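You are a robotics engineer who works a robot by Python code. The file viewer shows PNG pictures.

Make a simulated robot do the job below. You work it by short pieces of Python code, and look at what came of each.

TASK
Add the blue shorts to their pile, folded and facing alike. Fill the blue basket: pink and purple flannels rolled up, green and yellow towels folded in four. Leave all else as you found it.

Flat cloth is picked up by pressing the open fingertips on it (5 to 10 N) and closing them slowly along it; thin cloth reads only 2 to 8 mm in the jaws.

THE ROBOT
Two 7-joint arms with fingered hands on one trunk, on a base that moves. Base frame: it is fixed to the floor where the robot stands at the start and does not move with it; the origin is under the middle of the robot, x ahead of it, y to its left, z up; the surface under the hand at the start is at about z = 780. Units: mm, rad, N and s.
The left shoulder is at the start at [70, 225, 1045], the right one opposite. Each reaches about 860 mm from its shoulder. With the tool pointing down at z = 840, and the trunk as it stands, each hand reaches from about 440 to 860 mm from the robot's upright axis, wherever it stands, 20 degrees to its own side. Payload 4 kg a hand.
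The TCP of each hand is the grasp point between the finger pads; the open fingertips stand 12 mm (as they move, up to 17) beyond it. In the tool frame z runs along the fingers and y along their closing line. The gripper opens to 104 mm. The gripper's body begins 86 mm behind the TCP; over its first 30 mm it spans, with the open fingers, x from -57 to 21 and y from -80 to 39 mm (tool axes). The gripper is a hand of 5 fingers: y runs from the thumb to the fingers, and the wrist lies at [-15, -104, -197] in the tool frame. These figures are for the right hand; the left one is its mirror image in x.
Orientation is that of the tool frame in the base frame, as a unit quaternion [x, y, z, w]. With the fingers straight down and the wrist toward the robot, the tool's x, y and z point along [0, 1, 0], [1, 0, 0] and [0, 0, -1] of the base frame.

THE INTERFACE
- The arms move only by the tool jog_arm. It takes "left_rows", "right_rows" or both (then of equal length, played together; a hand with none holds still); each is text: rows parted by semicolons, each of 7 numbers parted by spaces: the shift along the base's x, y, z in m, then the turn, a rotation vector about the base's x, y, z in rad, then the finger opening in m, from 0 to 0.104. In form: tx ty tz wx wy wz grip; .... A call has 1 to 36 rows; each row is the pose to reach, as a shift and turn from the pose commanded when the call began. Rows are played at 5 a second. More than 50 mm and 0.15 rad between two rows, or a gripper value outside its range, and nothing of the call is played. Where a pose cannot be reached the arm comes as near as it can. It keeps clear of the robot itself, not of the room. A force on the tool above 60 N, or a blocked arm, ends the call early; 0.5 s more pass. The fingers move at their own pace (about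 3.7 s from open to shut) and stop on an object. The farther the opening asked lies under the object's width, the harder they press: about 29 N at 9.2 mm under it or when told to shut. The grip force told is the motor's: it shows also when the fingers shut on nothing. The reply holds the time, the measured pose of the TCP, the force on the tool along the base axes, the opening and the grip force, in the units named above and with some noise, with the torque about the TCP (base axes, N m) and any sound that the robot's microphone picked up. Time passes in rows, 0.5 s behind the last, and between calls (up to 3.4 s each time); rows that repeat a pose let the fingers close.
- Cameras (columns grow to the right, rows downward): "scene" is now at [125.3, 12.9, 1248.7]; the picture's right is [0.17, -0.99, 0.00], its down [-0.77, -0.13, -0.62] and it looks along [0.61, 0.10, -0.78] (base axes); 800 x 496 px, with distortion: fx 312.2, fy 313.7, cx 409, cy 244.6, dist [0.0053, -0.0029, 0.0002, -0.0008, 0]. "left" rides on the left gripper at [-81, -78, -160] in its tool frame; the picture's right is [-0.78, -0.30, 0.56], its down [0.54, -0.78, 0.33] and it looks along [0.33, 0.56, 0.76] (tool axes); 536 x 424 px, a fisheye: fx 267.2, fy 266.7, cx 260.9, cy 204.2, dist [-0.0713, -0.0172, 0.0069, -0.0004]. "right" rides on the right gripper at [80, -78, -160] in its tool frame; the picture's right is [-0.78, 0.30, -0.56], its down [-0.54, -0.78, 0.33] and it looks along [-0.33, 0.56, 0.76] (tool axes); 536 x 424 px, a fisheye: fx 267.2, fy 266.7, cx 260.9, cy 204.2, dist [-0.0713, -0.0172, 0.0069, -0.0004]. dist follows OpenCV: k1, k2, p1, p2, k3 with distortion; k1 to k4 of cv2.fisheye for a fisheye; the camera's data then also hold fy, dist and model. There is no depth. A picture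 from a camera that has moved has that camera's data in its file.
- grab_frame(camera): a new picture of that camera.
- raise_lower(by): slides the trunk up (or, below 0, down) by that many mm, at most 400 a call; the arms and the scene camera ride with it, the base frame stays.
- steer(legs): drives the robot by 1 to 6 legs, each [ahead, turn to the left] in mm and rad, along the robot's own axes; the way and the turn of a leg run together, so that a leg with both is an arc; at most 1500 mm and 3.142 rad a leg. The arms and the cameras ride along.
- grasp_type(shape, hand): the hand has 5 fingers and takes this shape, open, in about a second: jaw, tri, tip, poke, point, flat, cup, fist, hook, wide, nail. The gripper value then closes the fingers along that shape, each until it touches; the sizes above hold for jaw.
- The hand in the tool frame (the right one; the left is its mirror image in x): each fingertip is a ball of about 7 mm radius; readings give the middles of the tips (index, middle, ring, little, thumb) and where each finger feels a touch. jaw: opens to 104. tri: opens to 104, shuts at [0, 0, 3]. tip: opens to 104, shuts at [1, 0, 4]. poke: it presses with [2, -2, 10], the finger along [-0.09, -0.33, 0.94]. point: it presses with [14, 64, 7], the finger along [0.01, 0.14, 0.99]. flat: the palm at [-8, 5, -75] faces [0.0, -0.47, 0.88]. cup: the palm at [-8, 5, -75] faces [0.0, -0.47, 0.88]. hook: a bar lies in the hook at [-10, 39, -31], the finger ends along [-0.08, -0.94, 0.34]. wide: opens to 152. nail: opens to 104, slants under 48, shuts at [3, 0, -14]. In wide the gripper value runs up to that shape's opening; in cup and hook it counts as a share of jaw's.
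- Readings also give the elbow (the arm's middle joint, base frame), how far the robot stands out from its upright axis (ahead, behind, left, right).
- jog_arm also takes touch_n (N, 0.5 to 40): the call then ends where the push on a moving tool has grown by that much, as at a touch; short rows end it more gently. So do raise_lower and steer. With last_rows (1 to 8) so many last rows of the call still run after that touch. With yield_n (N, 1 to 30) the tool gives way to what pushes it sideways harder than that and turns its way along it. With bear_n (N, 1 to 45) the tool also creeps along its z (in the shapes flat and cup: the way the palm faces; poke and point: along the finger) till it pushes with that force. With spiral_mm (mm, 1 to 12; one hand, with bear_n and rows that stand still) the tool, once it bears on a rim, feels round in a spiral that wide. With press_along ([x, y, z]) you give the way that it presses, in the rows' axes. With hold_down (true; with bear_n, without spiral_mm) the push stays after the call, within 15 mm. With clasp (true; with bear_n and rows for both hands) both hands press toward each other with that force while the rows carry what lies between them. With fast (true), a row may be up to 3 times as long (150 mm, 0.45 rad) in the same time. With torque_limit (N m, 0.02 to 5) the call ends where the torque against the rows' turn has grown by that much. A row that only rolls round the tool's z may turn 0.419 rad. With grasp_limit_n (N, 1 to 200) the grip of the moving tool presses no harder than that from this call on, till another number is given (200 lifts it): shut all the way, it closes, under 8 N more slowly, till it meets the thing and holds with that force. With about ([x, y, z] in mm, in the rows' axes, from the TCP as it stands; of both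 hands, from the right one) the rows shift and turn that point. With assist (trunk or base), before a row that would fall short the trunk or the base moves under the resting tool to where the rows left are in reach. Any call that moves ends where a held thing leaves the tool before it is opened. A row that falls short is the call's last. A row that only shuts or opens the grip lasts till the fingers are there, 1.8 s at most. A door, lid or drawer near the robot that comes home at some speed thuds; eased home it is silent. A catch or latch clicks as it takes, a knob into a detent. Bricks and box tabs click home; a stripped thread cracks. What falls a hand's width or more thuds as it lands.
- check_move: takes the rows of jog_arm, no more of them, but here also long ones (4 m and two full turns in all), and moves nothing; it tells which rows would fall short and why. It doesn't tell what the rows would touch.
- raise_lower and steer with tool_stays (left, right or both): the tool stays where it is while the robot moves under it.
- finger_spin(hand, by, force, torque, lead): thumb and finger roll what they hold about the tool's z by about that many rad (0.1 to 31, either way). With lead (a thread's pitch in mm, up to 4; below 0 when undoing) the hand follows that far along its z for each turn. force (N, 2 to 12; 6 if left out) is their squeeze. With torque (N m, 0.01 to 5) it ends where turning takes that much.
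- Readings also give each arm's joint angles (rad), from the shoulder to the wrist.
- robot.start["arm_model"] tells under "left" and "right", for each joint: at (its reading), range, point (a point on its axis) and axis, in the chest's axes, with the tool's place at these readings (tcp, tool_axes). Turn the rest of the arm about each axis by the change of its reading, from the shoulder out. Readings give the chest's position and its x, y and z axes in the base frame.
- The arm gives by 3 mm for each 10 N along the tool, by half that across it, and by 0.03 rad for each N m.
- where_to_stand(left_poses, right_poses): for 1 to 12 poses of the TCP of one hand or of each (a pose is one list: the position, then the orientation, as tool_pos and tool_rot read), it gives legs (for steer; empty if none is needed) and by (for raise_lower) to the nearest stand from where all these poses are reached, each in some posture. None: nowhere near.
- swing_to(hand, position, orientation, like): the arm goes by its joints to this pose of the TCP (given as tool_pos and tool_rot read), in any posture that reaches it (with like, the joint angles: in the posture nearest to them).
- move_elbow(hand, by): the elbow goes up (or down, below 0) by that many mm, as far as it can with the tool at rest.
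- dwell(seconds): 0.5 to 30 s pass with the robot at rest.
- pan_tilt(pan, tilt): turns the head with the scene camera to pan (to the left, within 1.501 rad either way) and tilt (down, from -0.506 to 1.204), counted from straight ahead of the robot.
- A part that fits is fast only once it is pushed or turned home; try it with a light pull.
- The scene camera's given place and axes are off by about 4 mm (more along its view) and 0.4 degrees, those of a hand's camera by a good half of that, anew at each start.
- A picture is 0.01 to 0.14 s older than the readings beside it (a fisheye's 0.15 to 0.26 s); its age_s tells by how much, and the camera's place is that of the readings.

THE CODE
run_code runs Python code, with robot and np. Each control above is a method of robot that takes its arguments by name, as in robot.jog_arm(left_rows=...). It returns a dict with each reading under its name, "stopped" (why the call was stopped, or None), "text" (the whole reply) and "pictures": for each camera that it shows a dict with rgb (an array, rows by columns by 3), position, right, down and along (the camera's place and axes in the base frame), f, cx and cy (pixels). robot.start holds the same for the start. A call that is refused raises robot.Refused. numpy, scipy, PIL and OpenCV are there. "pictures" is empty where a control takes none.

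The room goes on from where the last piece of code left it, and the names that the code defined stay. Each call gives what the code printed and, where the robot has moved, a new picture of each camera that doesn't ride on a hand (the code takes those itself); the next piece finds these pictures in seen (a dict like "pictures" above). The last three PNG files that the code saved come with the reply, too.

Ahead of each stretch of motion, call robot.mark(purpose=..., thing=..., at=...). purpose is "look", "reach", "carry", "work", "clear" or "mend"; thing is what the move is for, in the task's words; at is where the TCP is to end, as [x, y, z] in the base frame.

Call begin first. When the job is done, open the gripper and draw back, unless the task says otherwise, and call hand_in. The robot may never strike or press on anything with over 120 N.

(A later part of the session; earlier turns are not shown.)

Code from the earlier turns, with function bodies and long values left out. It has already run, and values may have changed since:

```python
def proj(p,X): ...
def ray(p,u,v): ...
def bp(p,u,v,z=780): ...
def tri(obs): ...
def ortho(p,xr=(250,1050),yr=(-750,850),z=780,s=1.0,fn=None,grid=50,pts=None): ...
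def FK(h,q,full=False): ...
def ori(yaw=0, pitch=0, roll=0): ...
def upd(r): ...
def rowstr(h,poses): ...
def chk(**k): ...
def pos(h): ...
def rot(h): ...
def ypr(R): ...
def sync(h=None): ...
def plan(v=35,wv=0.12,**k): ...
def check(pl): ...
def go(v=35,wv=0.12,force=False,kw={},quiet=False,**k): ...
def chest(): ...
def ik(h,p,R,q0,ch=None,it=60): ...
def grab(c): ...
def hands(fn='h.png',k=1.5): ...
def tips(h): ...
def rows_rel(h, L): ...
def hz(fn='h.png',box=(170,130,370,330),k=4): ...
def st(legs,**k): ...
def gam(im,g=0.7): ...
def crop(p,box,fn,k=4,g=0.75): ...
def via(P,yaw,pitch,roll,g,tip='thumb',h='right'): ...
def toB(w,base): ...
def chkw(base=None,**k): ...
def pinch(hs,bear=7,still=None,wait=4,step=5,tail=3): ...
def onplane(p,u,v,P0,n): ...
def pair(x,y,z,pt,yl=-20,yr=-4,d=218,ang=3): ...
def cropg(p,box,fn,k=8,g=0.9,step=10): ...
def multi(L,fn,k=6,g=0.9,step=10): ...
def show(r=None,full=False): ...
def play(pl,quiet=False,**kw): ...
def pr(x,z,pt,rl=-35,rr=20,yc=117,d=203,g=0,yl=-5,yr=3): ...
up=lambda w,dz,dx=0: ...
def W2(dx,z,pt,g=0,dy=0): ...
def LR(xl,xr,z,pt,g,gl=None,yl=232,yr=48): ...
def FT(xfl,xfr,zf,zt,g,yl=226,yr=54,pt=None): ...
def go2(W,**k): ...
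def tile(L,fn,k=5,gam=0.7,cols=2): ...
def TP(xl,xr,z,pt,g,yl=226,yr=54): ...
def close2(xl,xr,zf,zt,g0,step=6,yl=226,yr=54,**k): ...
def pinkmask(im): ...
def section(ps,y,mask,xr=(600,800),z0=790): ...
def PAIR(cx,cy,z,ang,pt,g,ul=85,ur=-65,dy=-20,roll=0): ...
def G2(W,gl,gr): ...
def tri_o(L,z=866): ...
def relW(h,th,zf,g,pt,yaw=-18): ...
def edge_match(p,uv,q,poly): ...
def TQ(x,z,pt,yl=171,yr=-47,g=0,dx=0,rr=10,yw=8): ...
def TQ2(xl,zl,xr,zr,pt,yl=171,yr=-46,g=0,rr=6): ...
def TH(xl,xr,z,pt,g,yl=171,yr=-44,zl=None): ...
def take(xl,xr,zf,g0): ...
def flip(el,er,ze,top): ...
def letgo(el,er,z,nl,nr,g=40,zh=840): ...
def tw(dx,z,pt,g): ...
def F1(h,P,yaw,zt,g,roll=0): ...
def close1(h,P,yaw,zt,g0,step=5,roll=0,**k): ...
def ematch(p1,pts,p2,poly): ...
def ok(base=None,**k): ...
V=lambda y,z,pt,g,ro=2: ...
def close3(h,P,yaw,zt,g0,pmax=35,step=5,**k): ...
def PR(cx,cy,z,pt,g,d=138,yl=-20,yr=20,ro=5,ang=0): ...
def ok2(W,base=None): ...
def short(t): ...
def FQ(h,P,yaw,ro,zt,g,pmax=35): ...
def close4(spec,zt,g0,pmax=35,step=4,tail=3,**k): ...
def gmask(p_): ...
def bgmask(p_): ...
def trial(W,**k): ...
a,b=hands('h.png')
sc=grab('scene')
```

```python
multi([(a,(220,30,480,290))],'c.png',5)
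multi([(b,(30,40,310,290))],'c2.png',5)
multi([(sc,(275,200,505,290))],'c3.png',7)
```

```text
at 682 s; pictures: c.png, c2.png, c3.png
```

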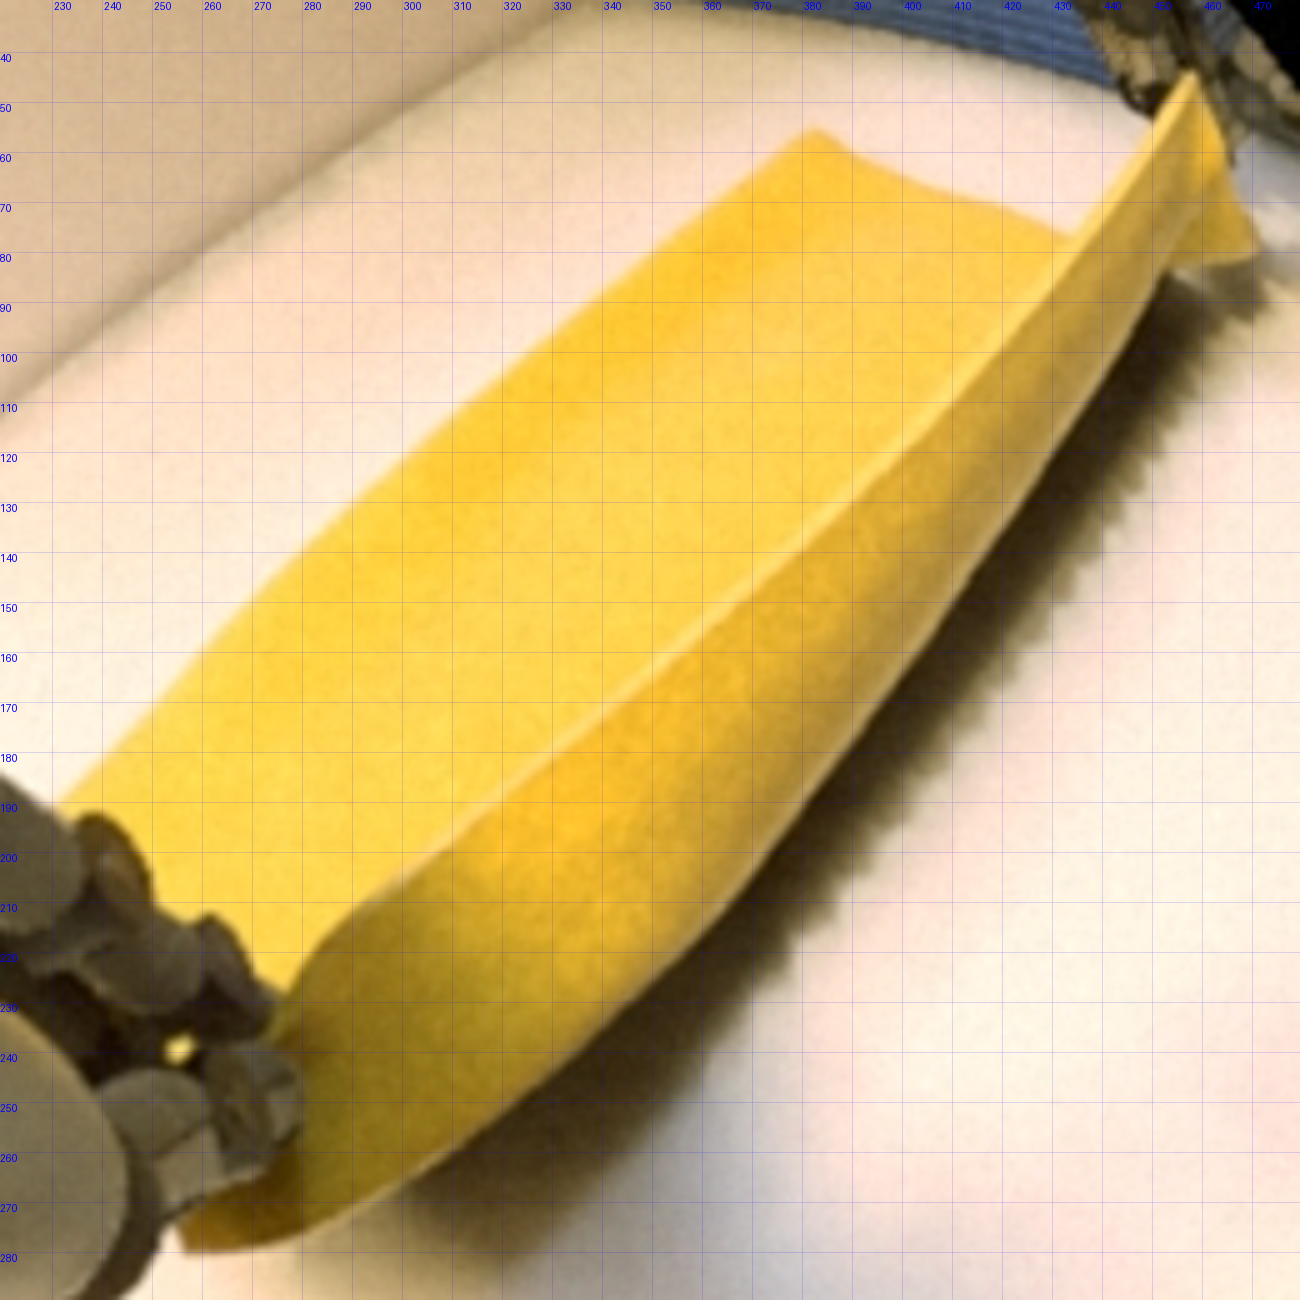

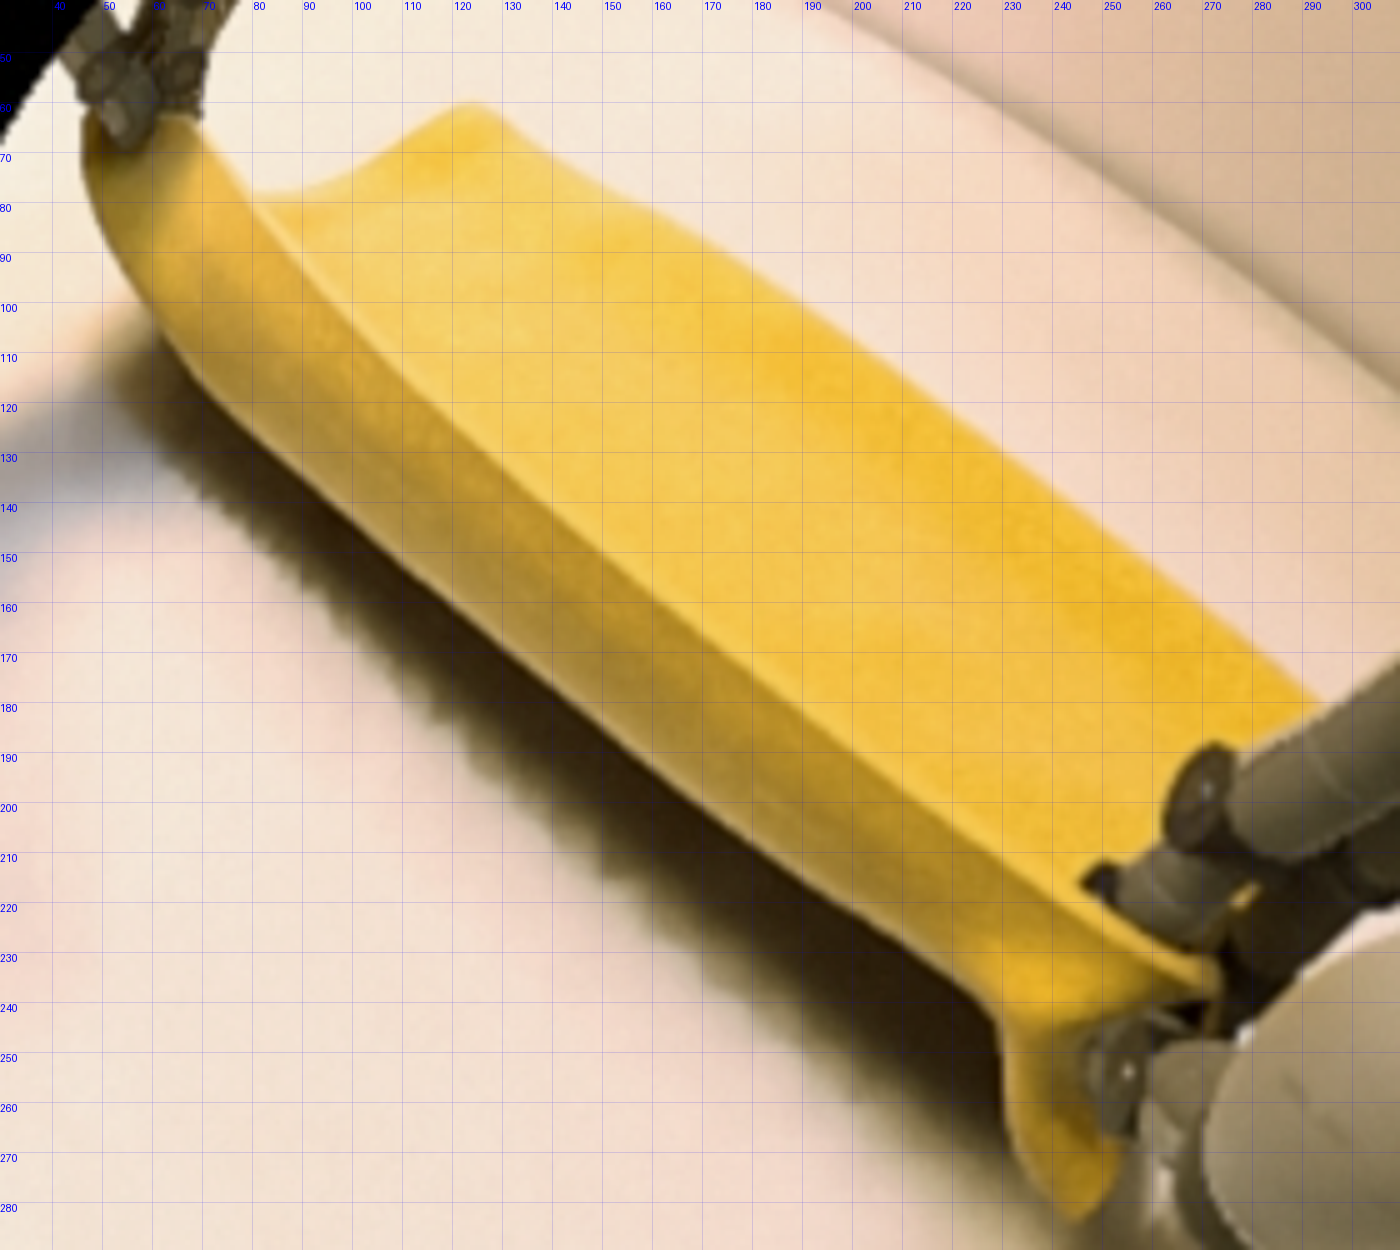

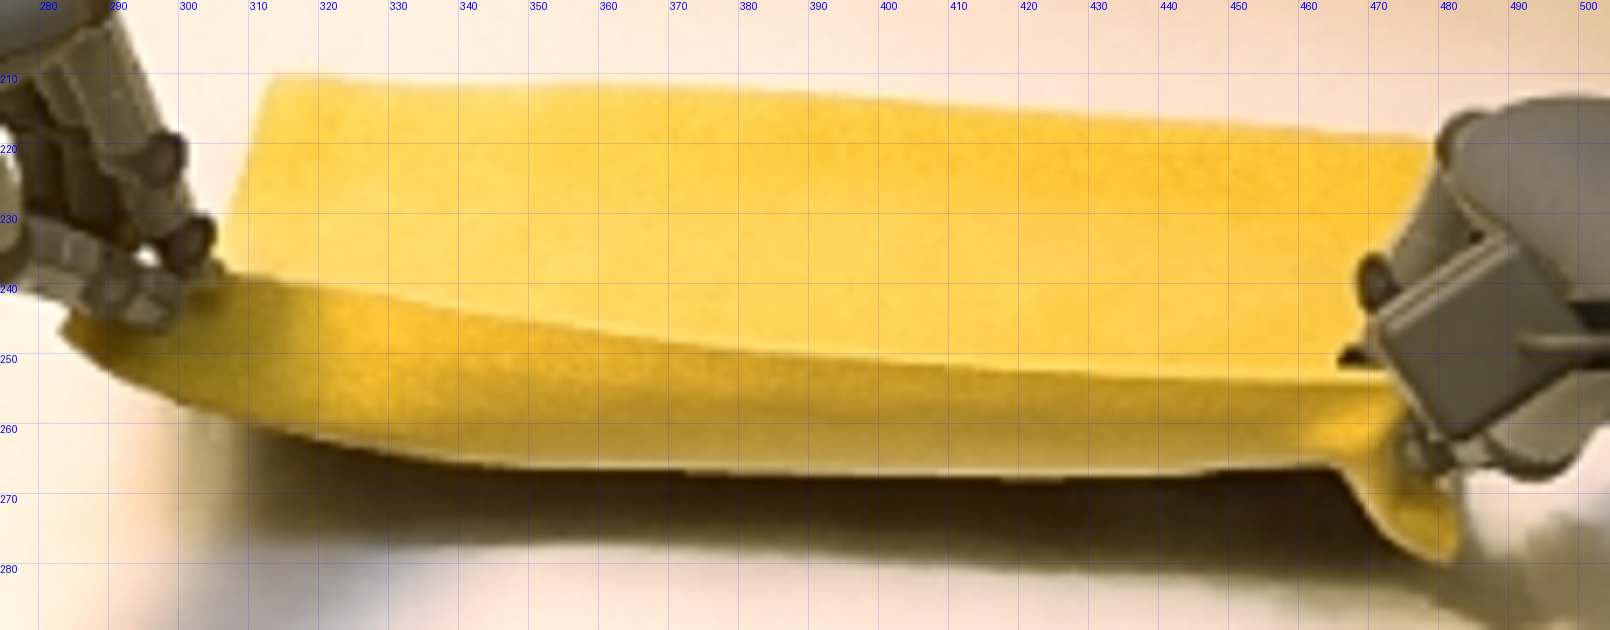

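```python
crestA=[(277,229),(283,217),(290,211),(300,205),(320,190),(340,173),(360,156),(380,139),(400,120),(420,97),(435,79),(450,57),(458,46)]
crestB=[(66,63),(72,71),(80,81),(90,93),(100,105),(120,125),(140,142),(160,159),(180,175),(200,190),(220,205),(240,219),(260,232),(270,237)]
lowA=[(257,280),(275,278),(300,267),(330,245),(360,216),(390,178),(420,133),(445,95),(453,83)]
lowB=[(46,65),(47,78),(55,95),(70,117),(100,143),(140,177),(180,208),(220,235),(228,243)]
cs=[(310,239),(330,242),(360,247),(390,250.5),(420,252.5),(450,254),(470,254.5)]
ls=[(290,252.5),(310,260),(340,265.5),(380,267),(420,267.5),(460,266)]
print('crest');ematch(sc,cs,a,crestA); ematch(sc,cs,b,crestB)
print('low');ematch(sc,ls,a,lowA); ematch(sc,ls,b,lowB)
print('ear',tri([(sc,481.5,279.5),(a,471.5,79.5),(b,244.5,283.5)]))
print('tipS',tri([(a,458,44),(b,272,234)]))
print('leftear',tri([(sc,283,246.5),(a,256.5,280),(b,46,64)]))
print('P0',tri([(sc,313.5,210),(b,123,60)]), bp(sc,313.5,210,785),bp(b,123,60,785))
print('U',bp(a,382.5,55,785),[bp(a,*q,785).round() for q in [(390,60),(405,66),(420,71),(433,76.5)]])
print([bp(b,*q,785).round() for q in [(110,67),(100,73),(90,77),(81,78)]],[bp(sc,*q,785).round() for q in [(310,222),(306,236)]])
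```

```text
crest
(310, 239) [603.3 266.5 845.3] 2.0 [277. 229.]
(330, 242) [673.7 268.  765.5] 0.0 [279. 225.]
(360, 247) [833.5 266.4 584.9] 0.0 [282. 220.]
(390, 250.5) [686.1 135.3 749.2] 0.0 [355. 160.]
(420, 252.5) [632.4  61.2 814. ] 0.0 [411. 108.]
(450, 254) [629.2   3.7 823.9] 0.0 [433.  82.]
(470, 254.5) [630.4 -33.1 828.2] 0.0 [442.  69.]
(310, 239) [588.1 256.8 860.3] 0.6 [66. 63.]
(330, 242) [583.1 216.3 865.2] 0.0 [73. 72.]
(360, 247) [588.4 163.9 856.3] 0.0 [94. 97.]
(390, 250.5) [586.6 108.7 859.2] 0.0 [120. 125.]
(420, 252.5) [590.9  56.2 859.3] 0.0 [162. 161.]
(450, 254) [601.8   4.3 853.5] 0.0 [218. 203.]
(470, 254.5) [618.  -31.6 841.5] 0.1 [258. 231.]
low
(290, 252.5) [569.5 291.1 840.9] 4.8 [275. 278.]
(310, 260) [717.4 363.4 637.7] 0.0 [257. 280.]
(340, 265.5) [594.4 214.2 788.7] 0.3 [349. 227.]
(380, 267) [606.6 136.7 785. ] 0.4 [393. 173.]
(420, 267.5) [619.1  58.5 785.3] 0.0 [423. 129.]
(460, 266) [608.2 -17.  817.8] 0.0 [452.  85.]
(290, 252.5) [569.5 293.  838.3] 0.3 [47. 73.]
(310, 260) [574.1 261.1 818.6] 0.2 [54. 93.]
(340, 265.5) [588.4 211.  796. ] 0.1 [ 75. 121.]
(380, 267) [606.8 136.6 785.6] 0.4 [115. 156.]
(420, 267.5) [609.4  57.4 797.3] 0.4 [163. 195.]
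(460, 266) [598.9 -16.4 828.5] 0.1 [225. 240.]
ear (array([586.8, -54.5, 816.9]), [[-1.2, -1.3], [1.0, 1.4], [2.5, 1.8]])
tipS (array([595.8, -38.8, 876. ]), [[0.7, 0.8], [1.2, -1.5]])
leftear (array([570.7, 301.5, 851.5]), [[0.9, -0.2], [1.0, 3.4], [0.8, -1.2]])
P0 (array([738.2, 326.4, 793.4]), [[-0.2, 0.8], [0.8, -0.8]]) [750.32911431 332.79735034 785.        ] [745.38364221 338.07332358 785.        ]
U [795.69561198 -80.0054493  785.        ] [array([769., -69., 785.]), array([731., -65., 785.]), array([698., -65., 785.]), array([670., -64., 785.])]
[array([710., 326., 785.]), array([684., 317., 785.]), array([663., 315., 785.]), array([648., 323., 785.])] [array([709., 324., 785.]), array([664., 315., 785.])]
at 682 s; pictures: none, as the robot has not moved
```

```python
robot.mark(purpose='work',thing='yellow towel',at=[645,291,888])
W=[((605,286,878,-14,6,-7,0),(625,-41,868,17,6,9,0)),((645,291,888,-10,0,-5,0),(675,-38,874,15,0,7,0))]
print(trial(W))
r=go2(W,v=14,wv=0.1)
a,b=hands('h.png'); sc=grab('scene')
multi([(sc,(275,180,505,290))],'c3.png',7)
```

```text
OK
left [644.5, 289.9, 887.7] ypr [-10.0, 0.0, -5.0] w 0.0 gf 29.4 F [0.0, 1.4, 1.6] elb [291.0, 515.0, 1110.0] q [1.98, 1.06, -1.98, 1.85, 1.45, -0.87, 0.63]
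right [675.2, -38.1, 873.5] ypr [15.0, 0.0, 7.0] w 0.0 gf 29.0 F [-1.0, -0.7, -0.4] elb [451.0, -360.0, 1182.0] q [2.09, 0.54, -2.18, 1.83, 1.31, -0.75, 1.31]
t 683.9 base [93.5, -6.2, 0.073] chest z 1047.7
at 684 s; pictures: scene, h.png, c3.png
```

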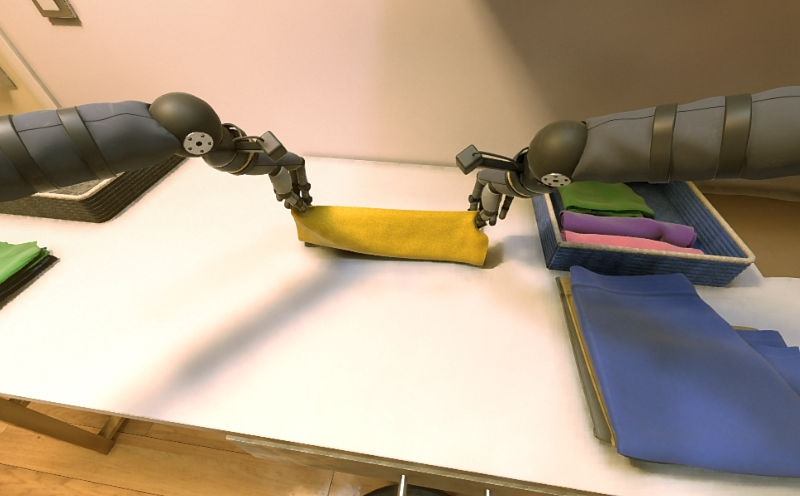

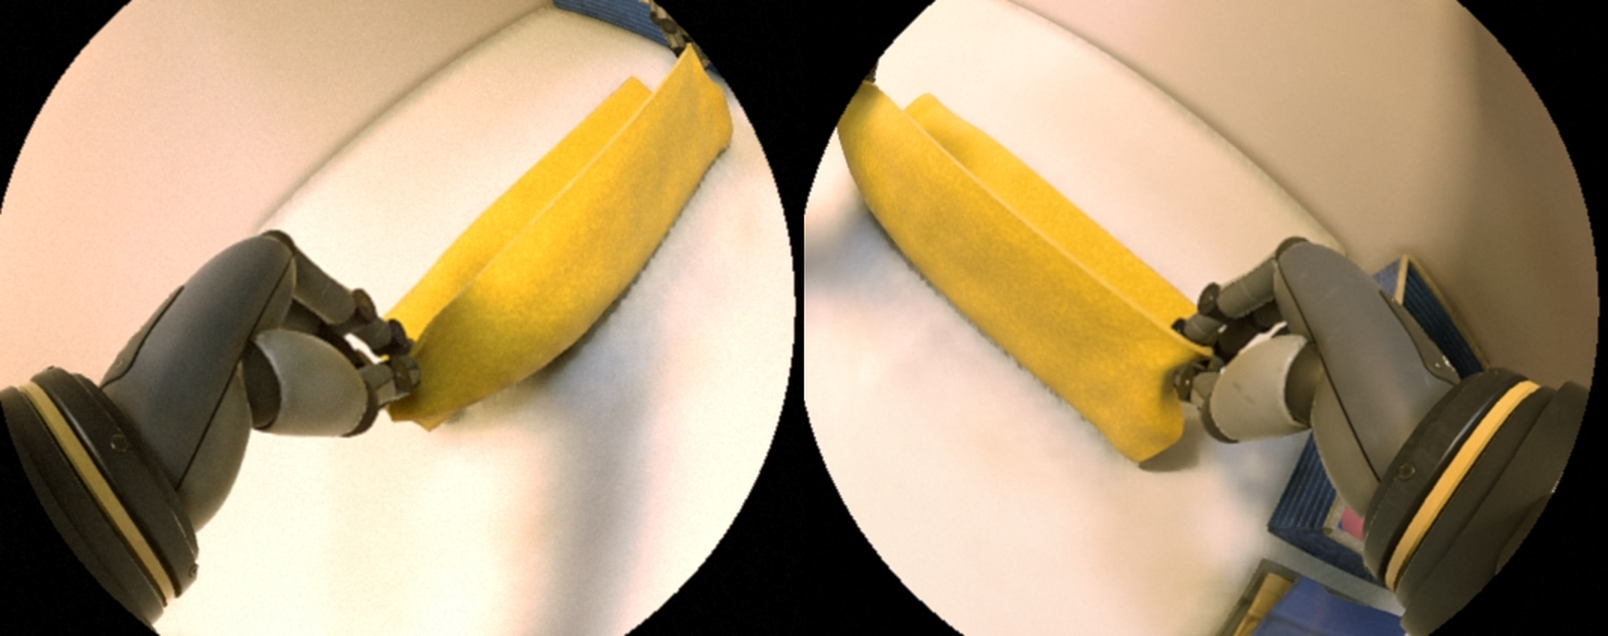

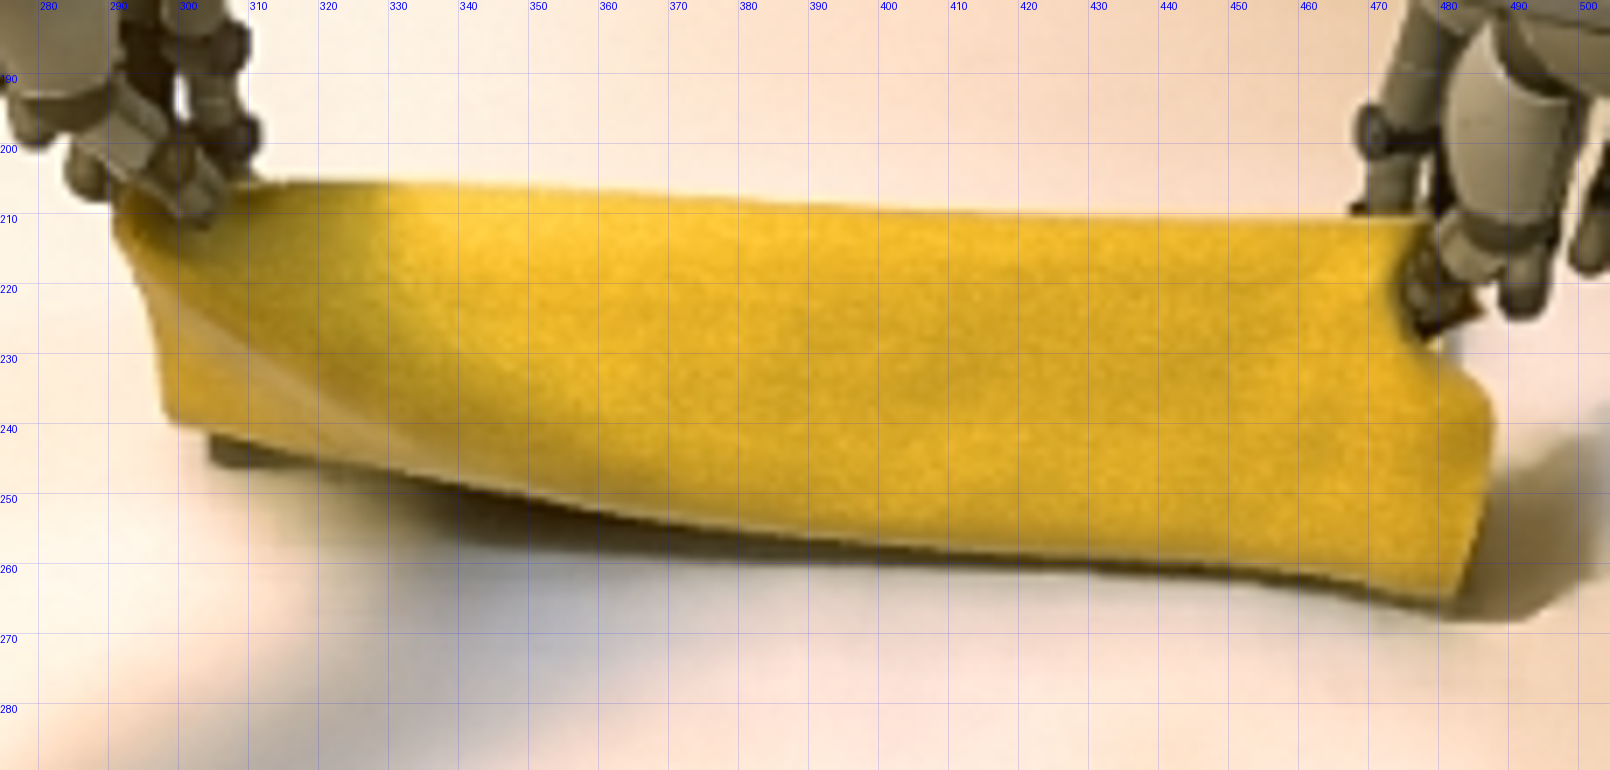

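```python
multi([(sc,(460,195,510,245)),(a,(430,10,500,110)),(b,(220,200,300,310))],'c.png',8,0.7)
print(tips('right'),tips('left'))
for t in tips('right'): print(proj(sc,t).round(1),proj(a,t).round(1),proj(b,t).round(1))
print('fold',[bp(sc,*q,784).round() for q in [(305,243),(340,250),(380,255.5),(420,258.5),(460,261),(482,265)]])
print('U',bp(a,420,51,785),bp(a,420,51,795),'P0',bp(b,81,61,785),bp(b,81,61,795))
```

```text
[[681. -27. 871.]
 [687. -46. 867.]
 [684. -65. 869.]
 [690. -81. 882.]
 [678. -39. 874.]] [[656. 279. 881.]
 [643. 301. 886.]
 [649. 317. 885.]
 [654. 332. 896.]
 [644. 283. 888.]]
[470.9 219.1] [460.3  48.2] [250.  238.9]
[480.8 219.8] [461.7  44.1] [270. 251.]
[491.2 221.2] [467.7  40. ] [287.1 268.5]
[501.3 214.8] [466.8  27.9] [314.3 271.8]
[477.6 219.7] [465.1  44.7] [261.7 251.2]
fold [array([645., 310., 784.]), array([638., 230., 784.]), array([638., 144., 784.]), array([644.,  62., 784.]), array([651., -18., 784.]), array([648., -62., 784.])]
U [790.44038411 -71.65473635 785.        ] [781.67956503 -60.1027715  795.        ] P0 [743.89281636 338.48280665 785.        ] [737.66211732 325.28020007 795.        ]
at 684 s; pictures: c.png
```

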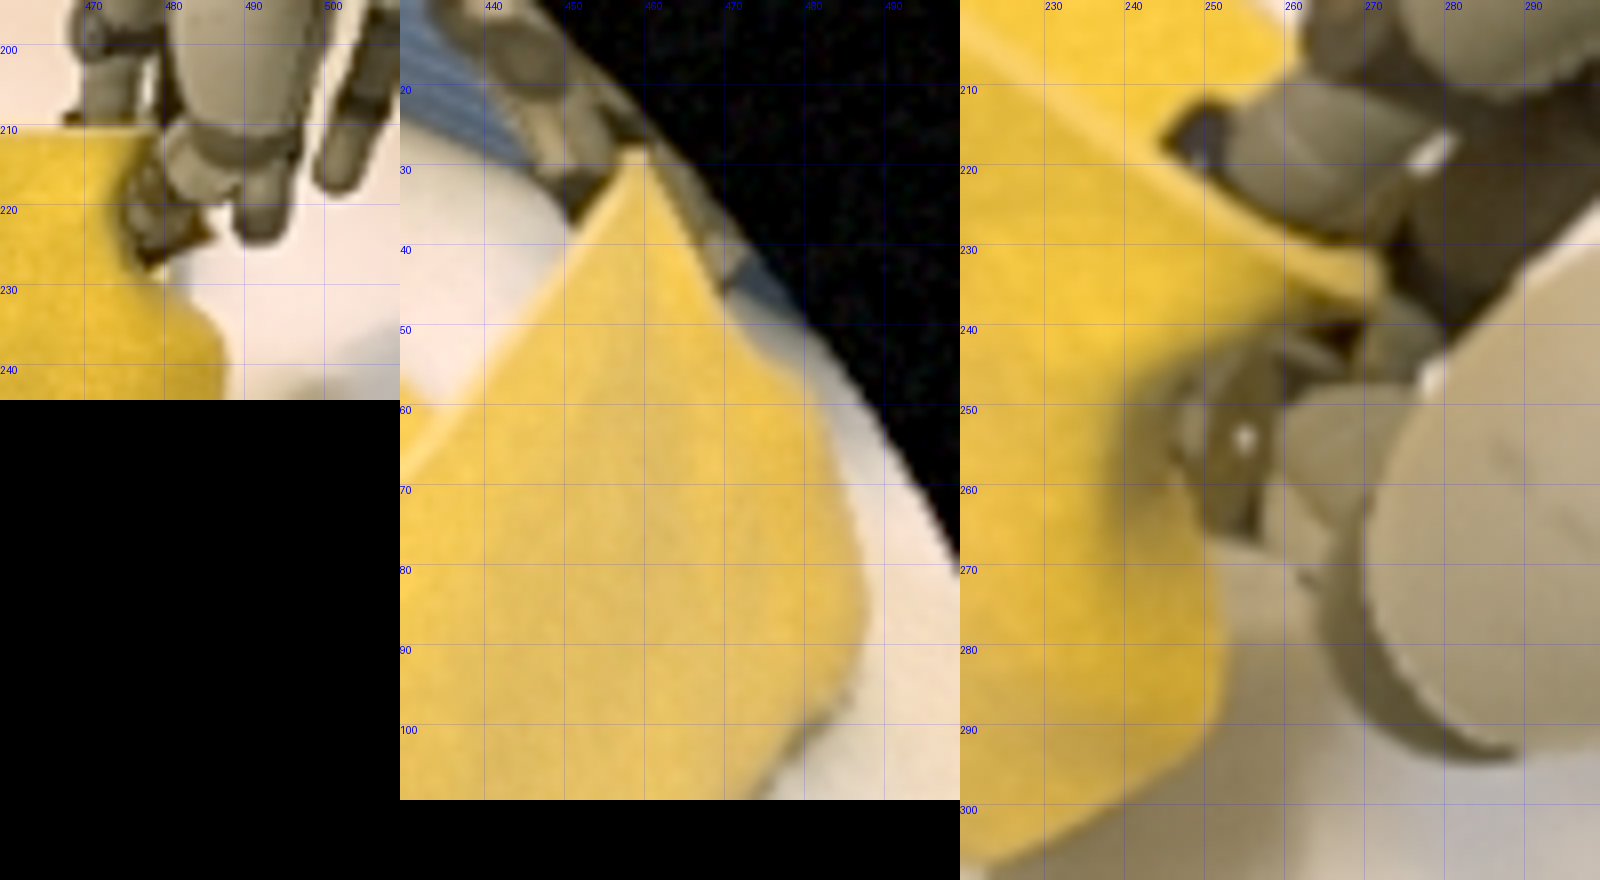

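```python
robot.mark(purpose='work',thing='yellow towel',at=[731,304,815])
W=[((695,296,874,-5,-8,-3,0),(725,-33,862,13,-8,5,0)),((722,302,840,0,-15,-2,0),(752,-27,834,11,-15,3,0)),((731,304,815,2,-18,0,0),(760,-25,814,10,-18,2,0))]
print(trial(W))
r=go2(W,v=14,wv=0.1)
a,b=hands('h.png'); sc=grab('scene')
ortho(sc,(560,860),(-130,400),788,2.5,'o.png')
```

```text
OK
left [730.9, 304.8, 814.2] ypr [2.0, -18.0, -0.0] w 0.0 gf 29.0 F [-0.1, 0.3, 0.2] elb [406.0, 424.0, 1095.0] q [1.77, 0.63, -1.99, 1.18, 1.68, -1.06, 0.51]
right [759.3, -24.6, 814.0] ypr [10.0, -18.0, 2.0] w 0.0 gf 28.9 F [0.2, 0.2, 0.5] elb [504.0, -256.0, 1112.0] q [1.8, 0.22, -2.09, 1.07, 1.8, -1.01, 0.74]
t 686.1 base [93.5, -6.2, 0.073] chest z 1047.8
at 686 s; pictures: scene, h.png, o.png
```

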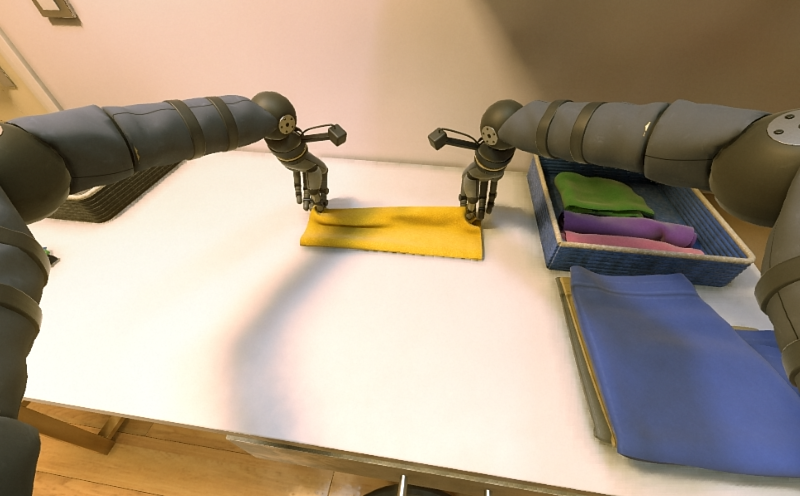

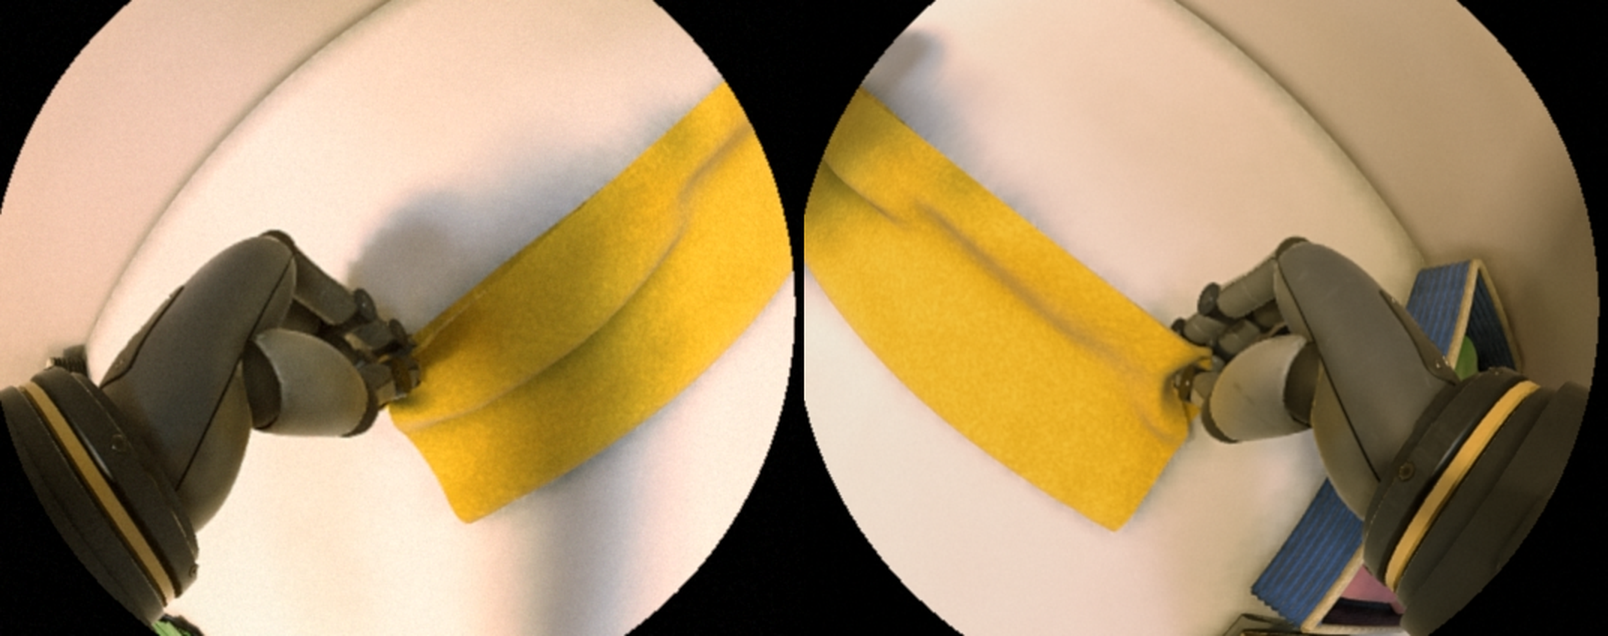

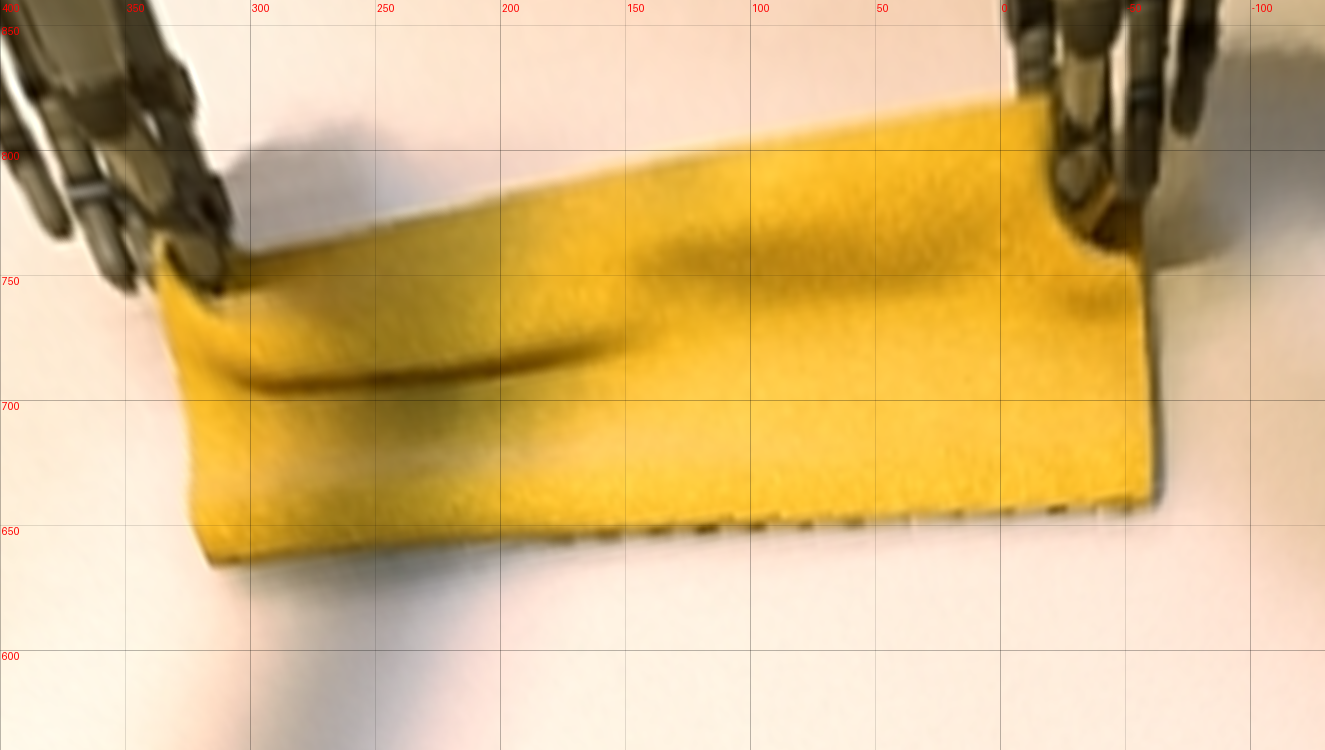

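```python
multi([(a,(230,110,450,350))],'c.png',6,0.7)
multi([(sc,(290,190,400,260))],'c2.png',12,0.8)
ortho(a,(600,830),(100,380),785,4,'o.png')
```

```text
at 686 s; pictures: c.png, c2.png, o.png
```

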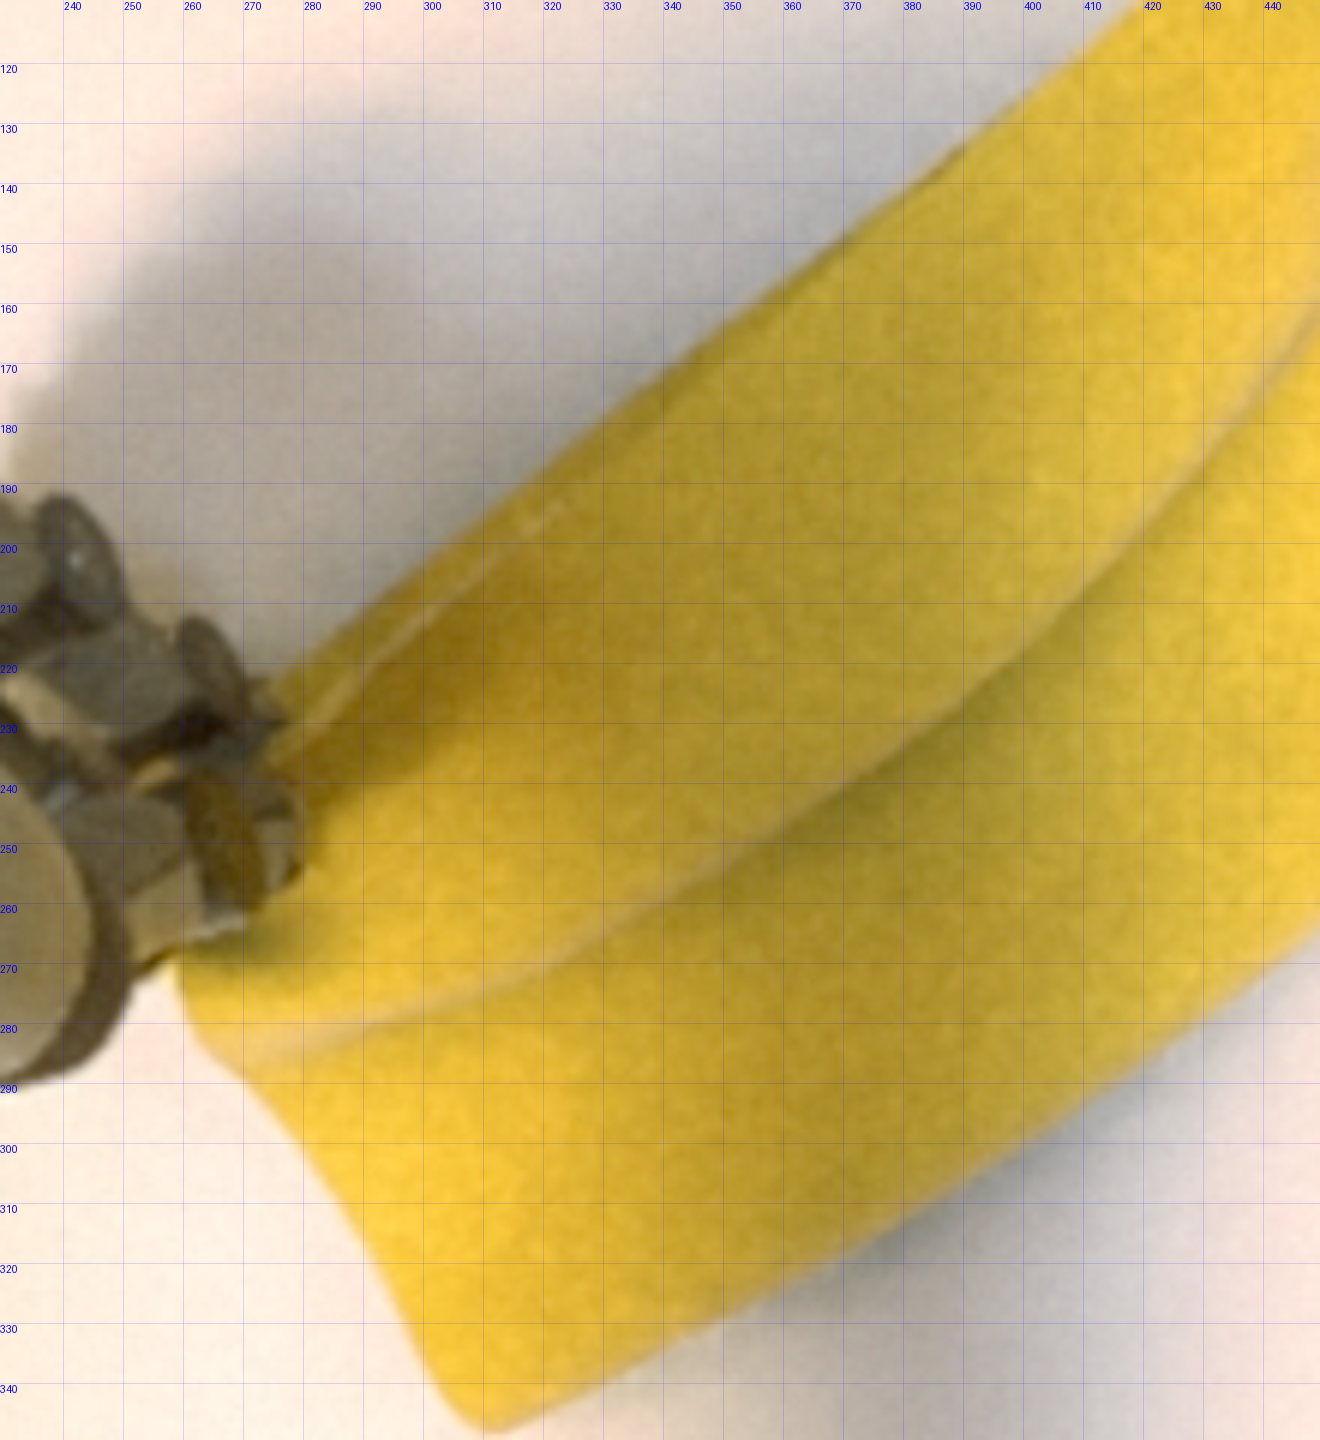

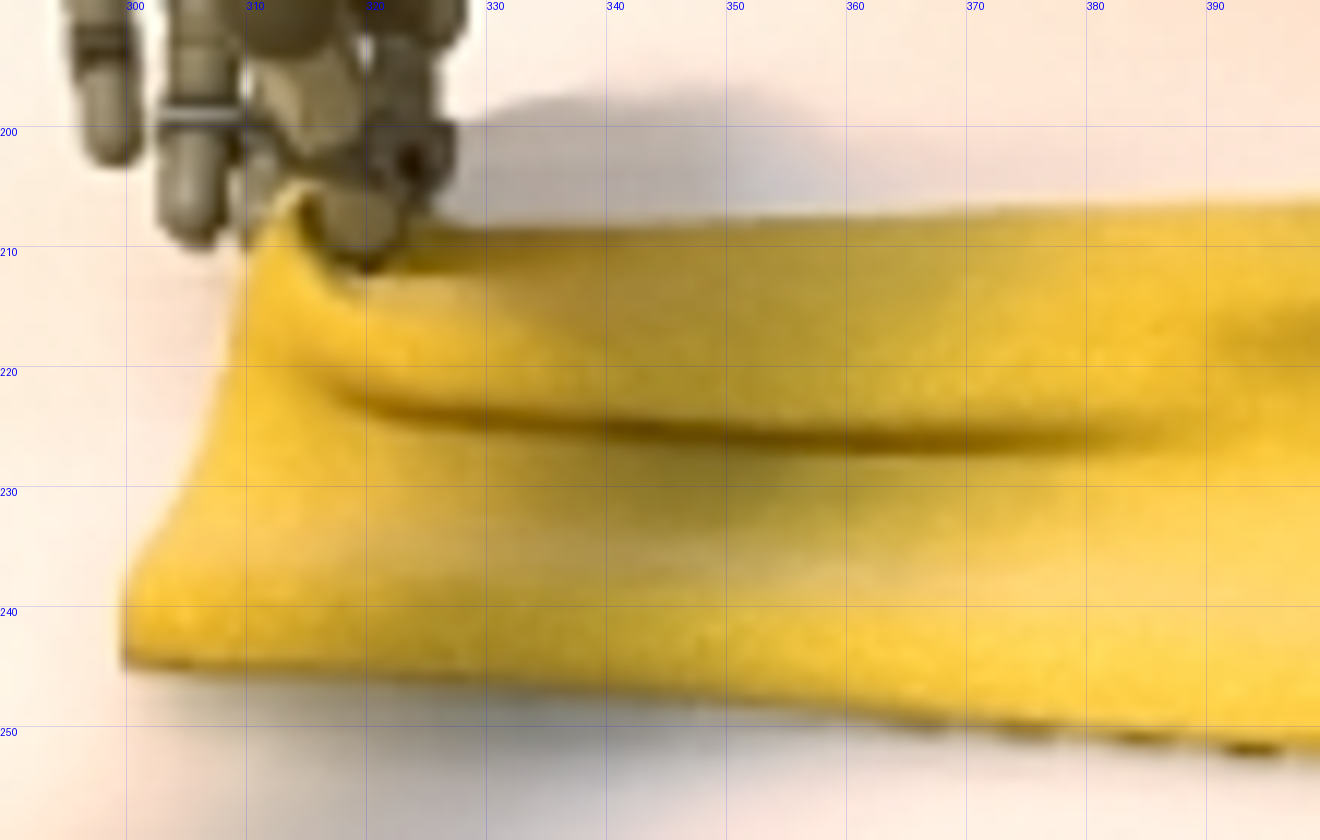

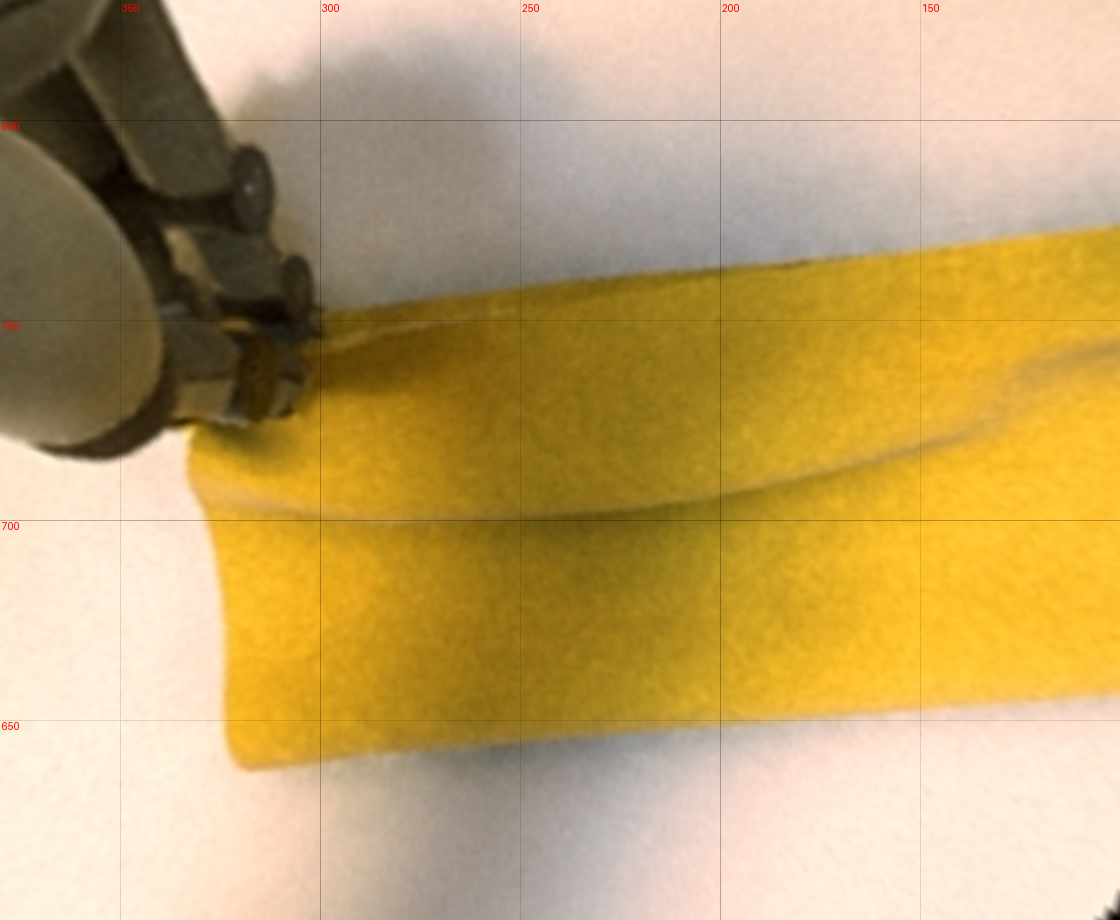

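```python
print(tips('left')[4],tips('right')[4])
robot.mark(purpose='clear',thing='yellow towel',at=[775,310,850])
L=[(744,307,812,2,-18,0,0),via((738,307,808),2,-12,0,16,h='left'),via((741,308,805),2,-7,0,28,h='left'),via((752,309,805),2,-4,0,34,h='left'),via((762,311,820),0,-2,0,38,h='left')]
R=[(762,-25,812,10,-18,2,0),via((757,-25,808),10,-12,2,16),via((764,-25,804),10,-7,2,28),via((786,-25,804),10,-4,2,34),via((796,-26,820),10,-2,2,38)]
W=list(zip(L,R)); print(trial(W))
r=go2(W,v=[8,3,4,8,12],wv=0.1)
W=[((770,322,865,-20,0,0,44),(790,-45,875,10,0,2,42))]
if not r['stopped']: r=go2(W,v=22,wv=0.12)
a,b=hands('h.png'); sc=grab('scene')
ortho(sc,(560,860),(-130,400),790,2.5,'o.png')
```

```text
[733. 300. 813.] [762. -25. 814.]
OK
left [788.3, 310.8, 823.3] ypr [0.0, -2.0, 0.0] w 36.9 gf 0.0 F [-0.9, 2.0, -0.3] elb [405.0, 427.0, 1090.0] q [1.75, 0.64, -1.99, 1.18, 1.5, -0.8, 0.57]
right [823.0, -22.4, 822.8] ypr [10.0, -2.0, 2.0] w 39.4 gf 0.1 F [-0.4, 0.0, 0.8] elb [504.0, -256.0, 1108.0] q [1.78, 0.22, -2.11, 1.05, 1.57, -0.78, 0.86]
t 689.4 base [93.5, -6.2, 0.073] chest z 1048.3
left [769.5, 322.2, 865.3] ypr [-20.0, 0.0, 0.0] w 43.1 gf 0.1 F [0.9, 1.5, -0.7] elb [378.0, 456.0, 1090.0] q [1.76, 0.77, -1.87, 1.21, 1.76, -0.82, -0.01]
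right [788.9, -44.8, 875.1] ypr [10.0, -0.0, 3.0] w 40.9 gf 0.0 F [0.0, -1.0, 0.1] elb [484.0, -302.0, 1156.0] q [1.95, 0.35, -2.14, 1.32, 1.52, -0.79, 0.98]
t 690.5 base [93.5, -6.2, 0.073] chest z 1047.9
at 691 s; pictures: scene, h.png, o.png
```

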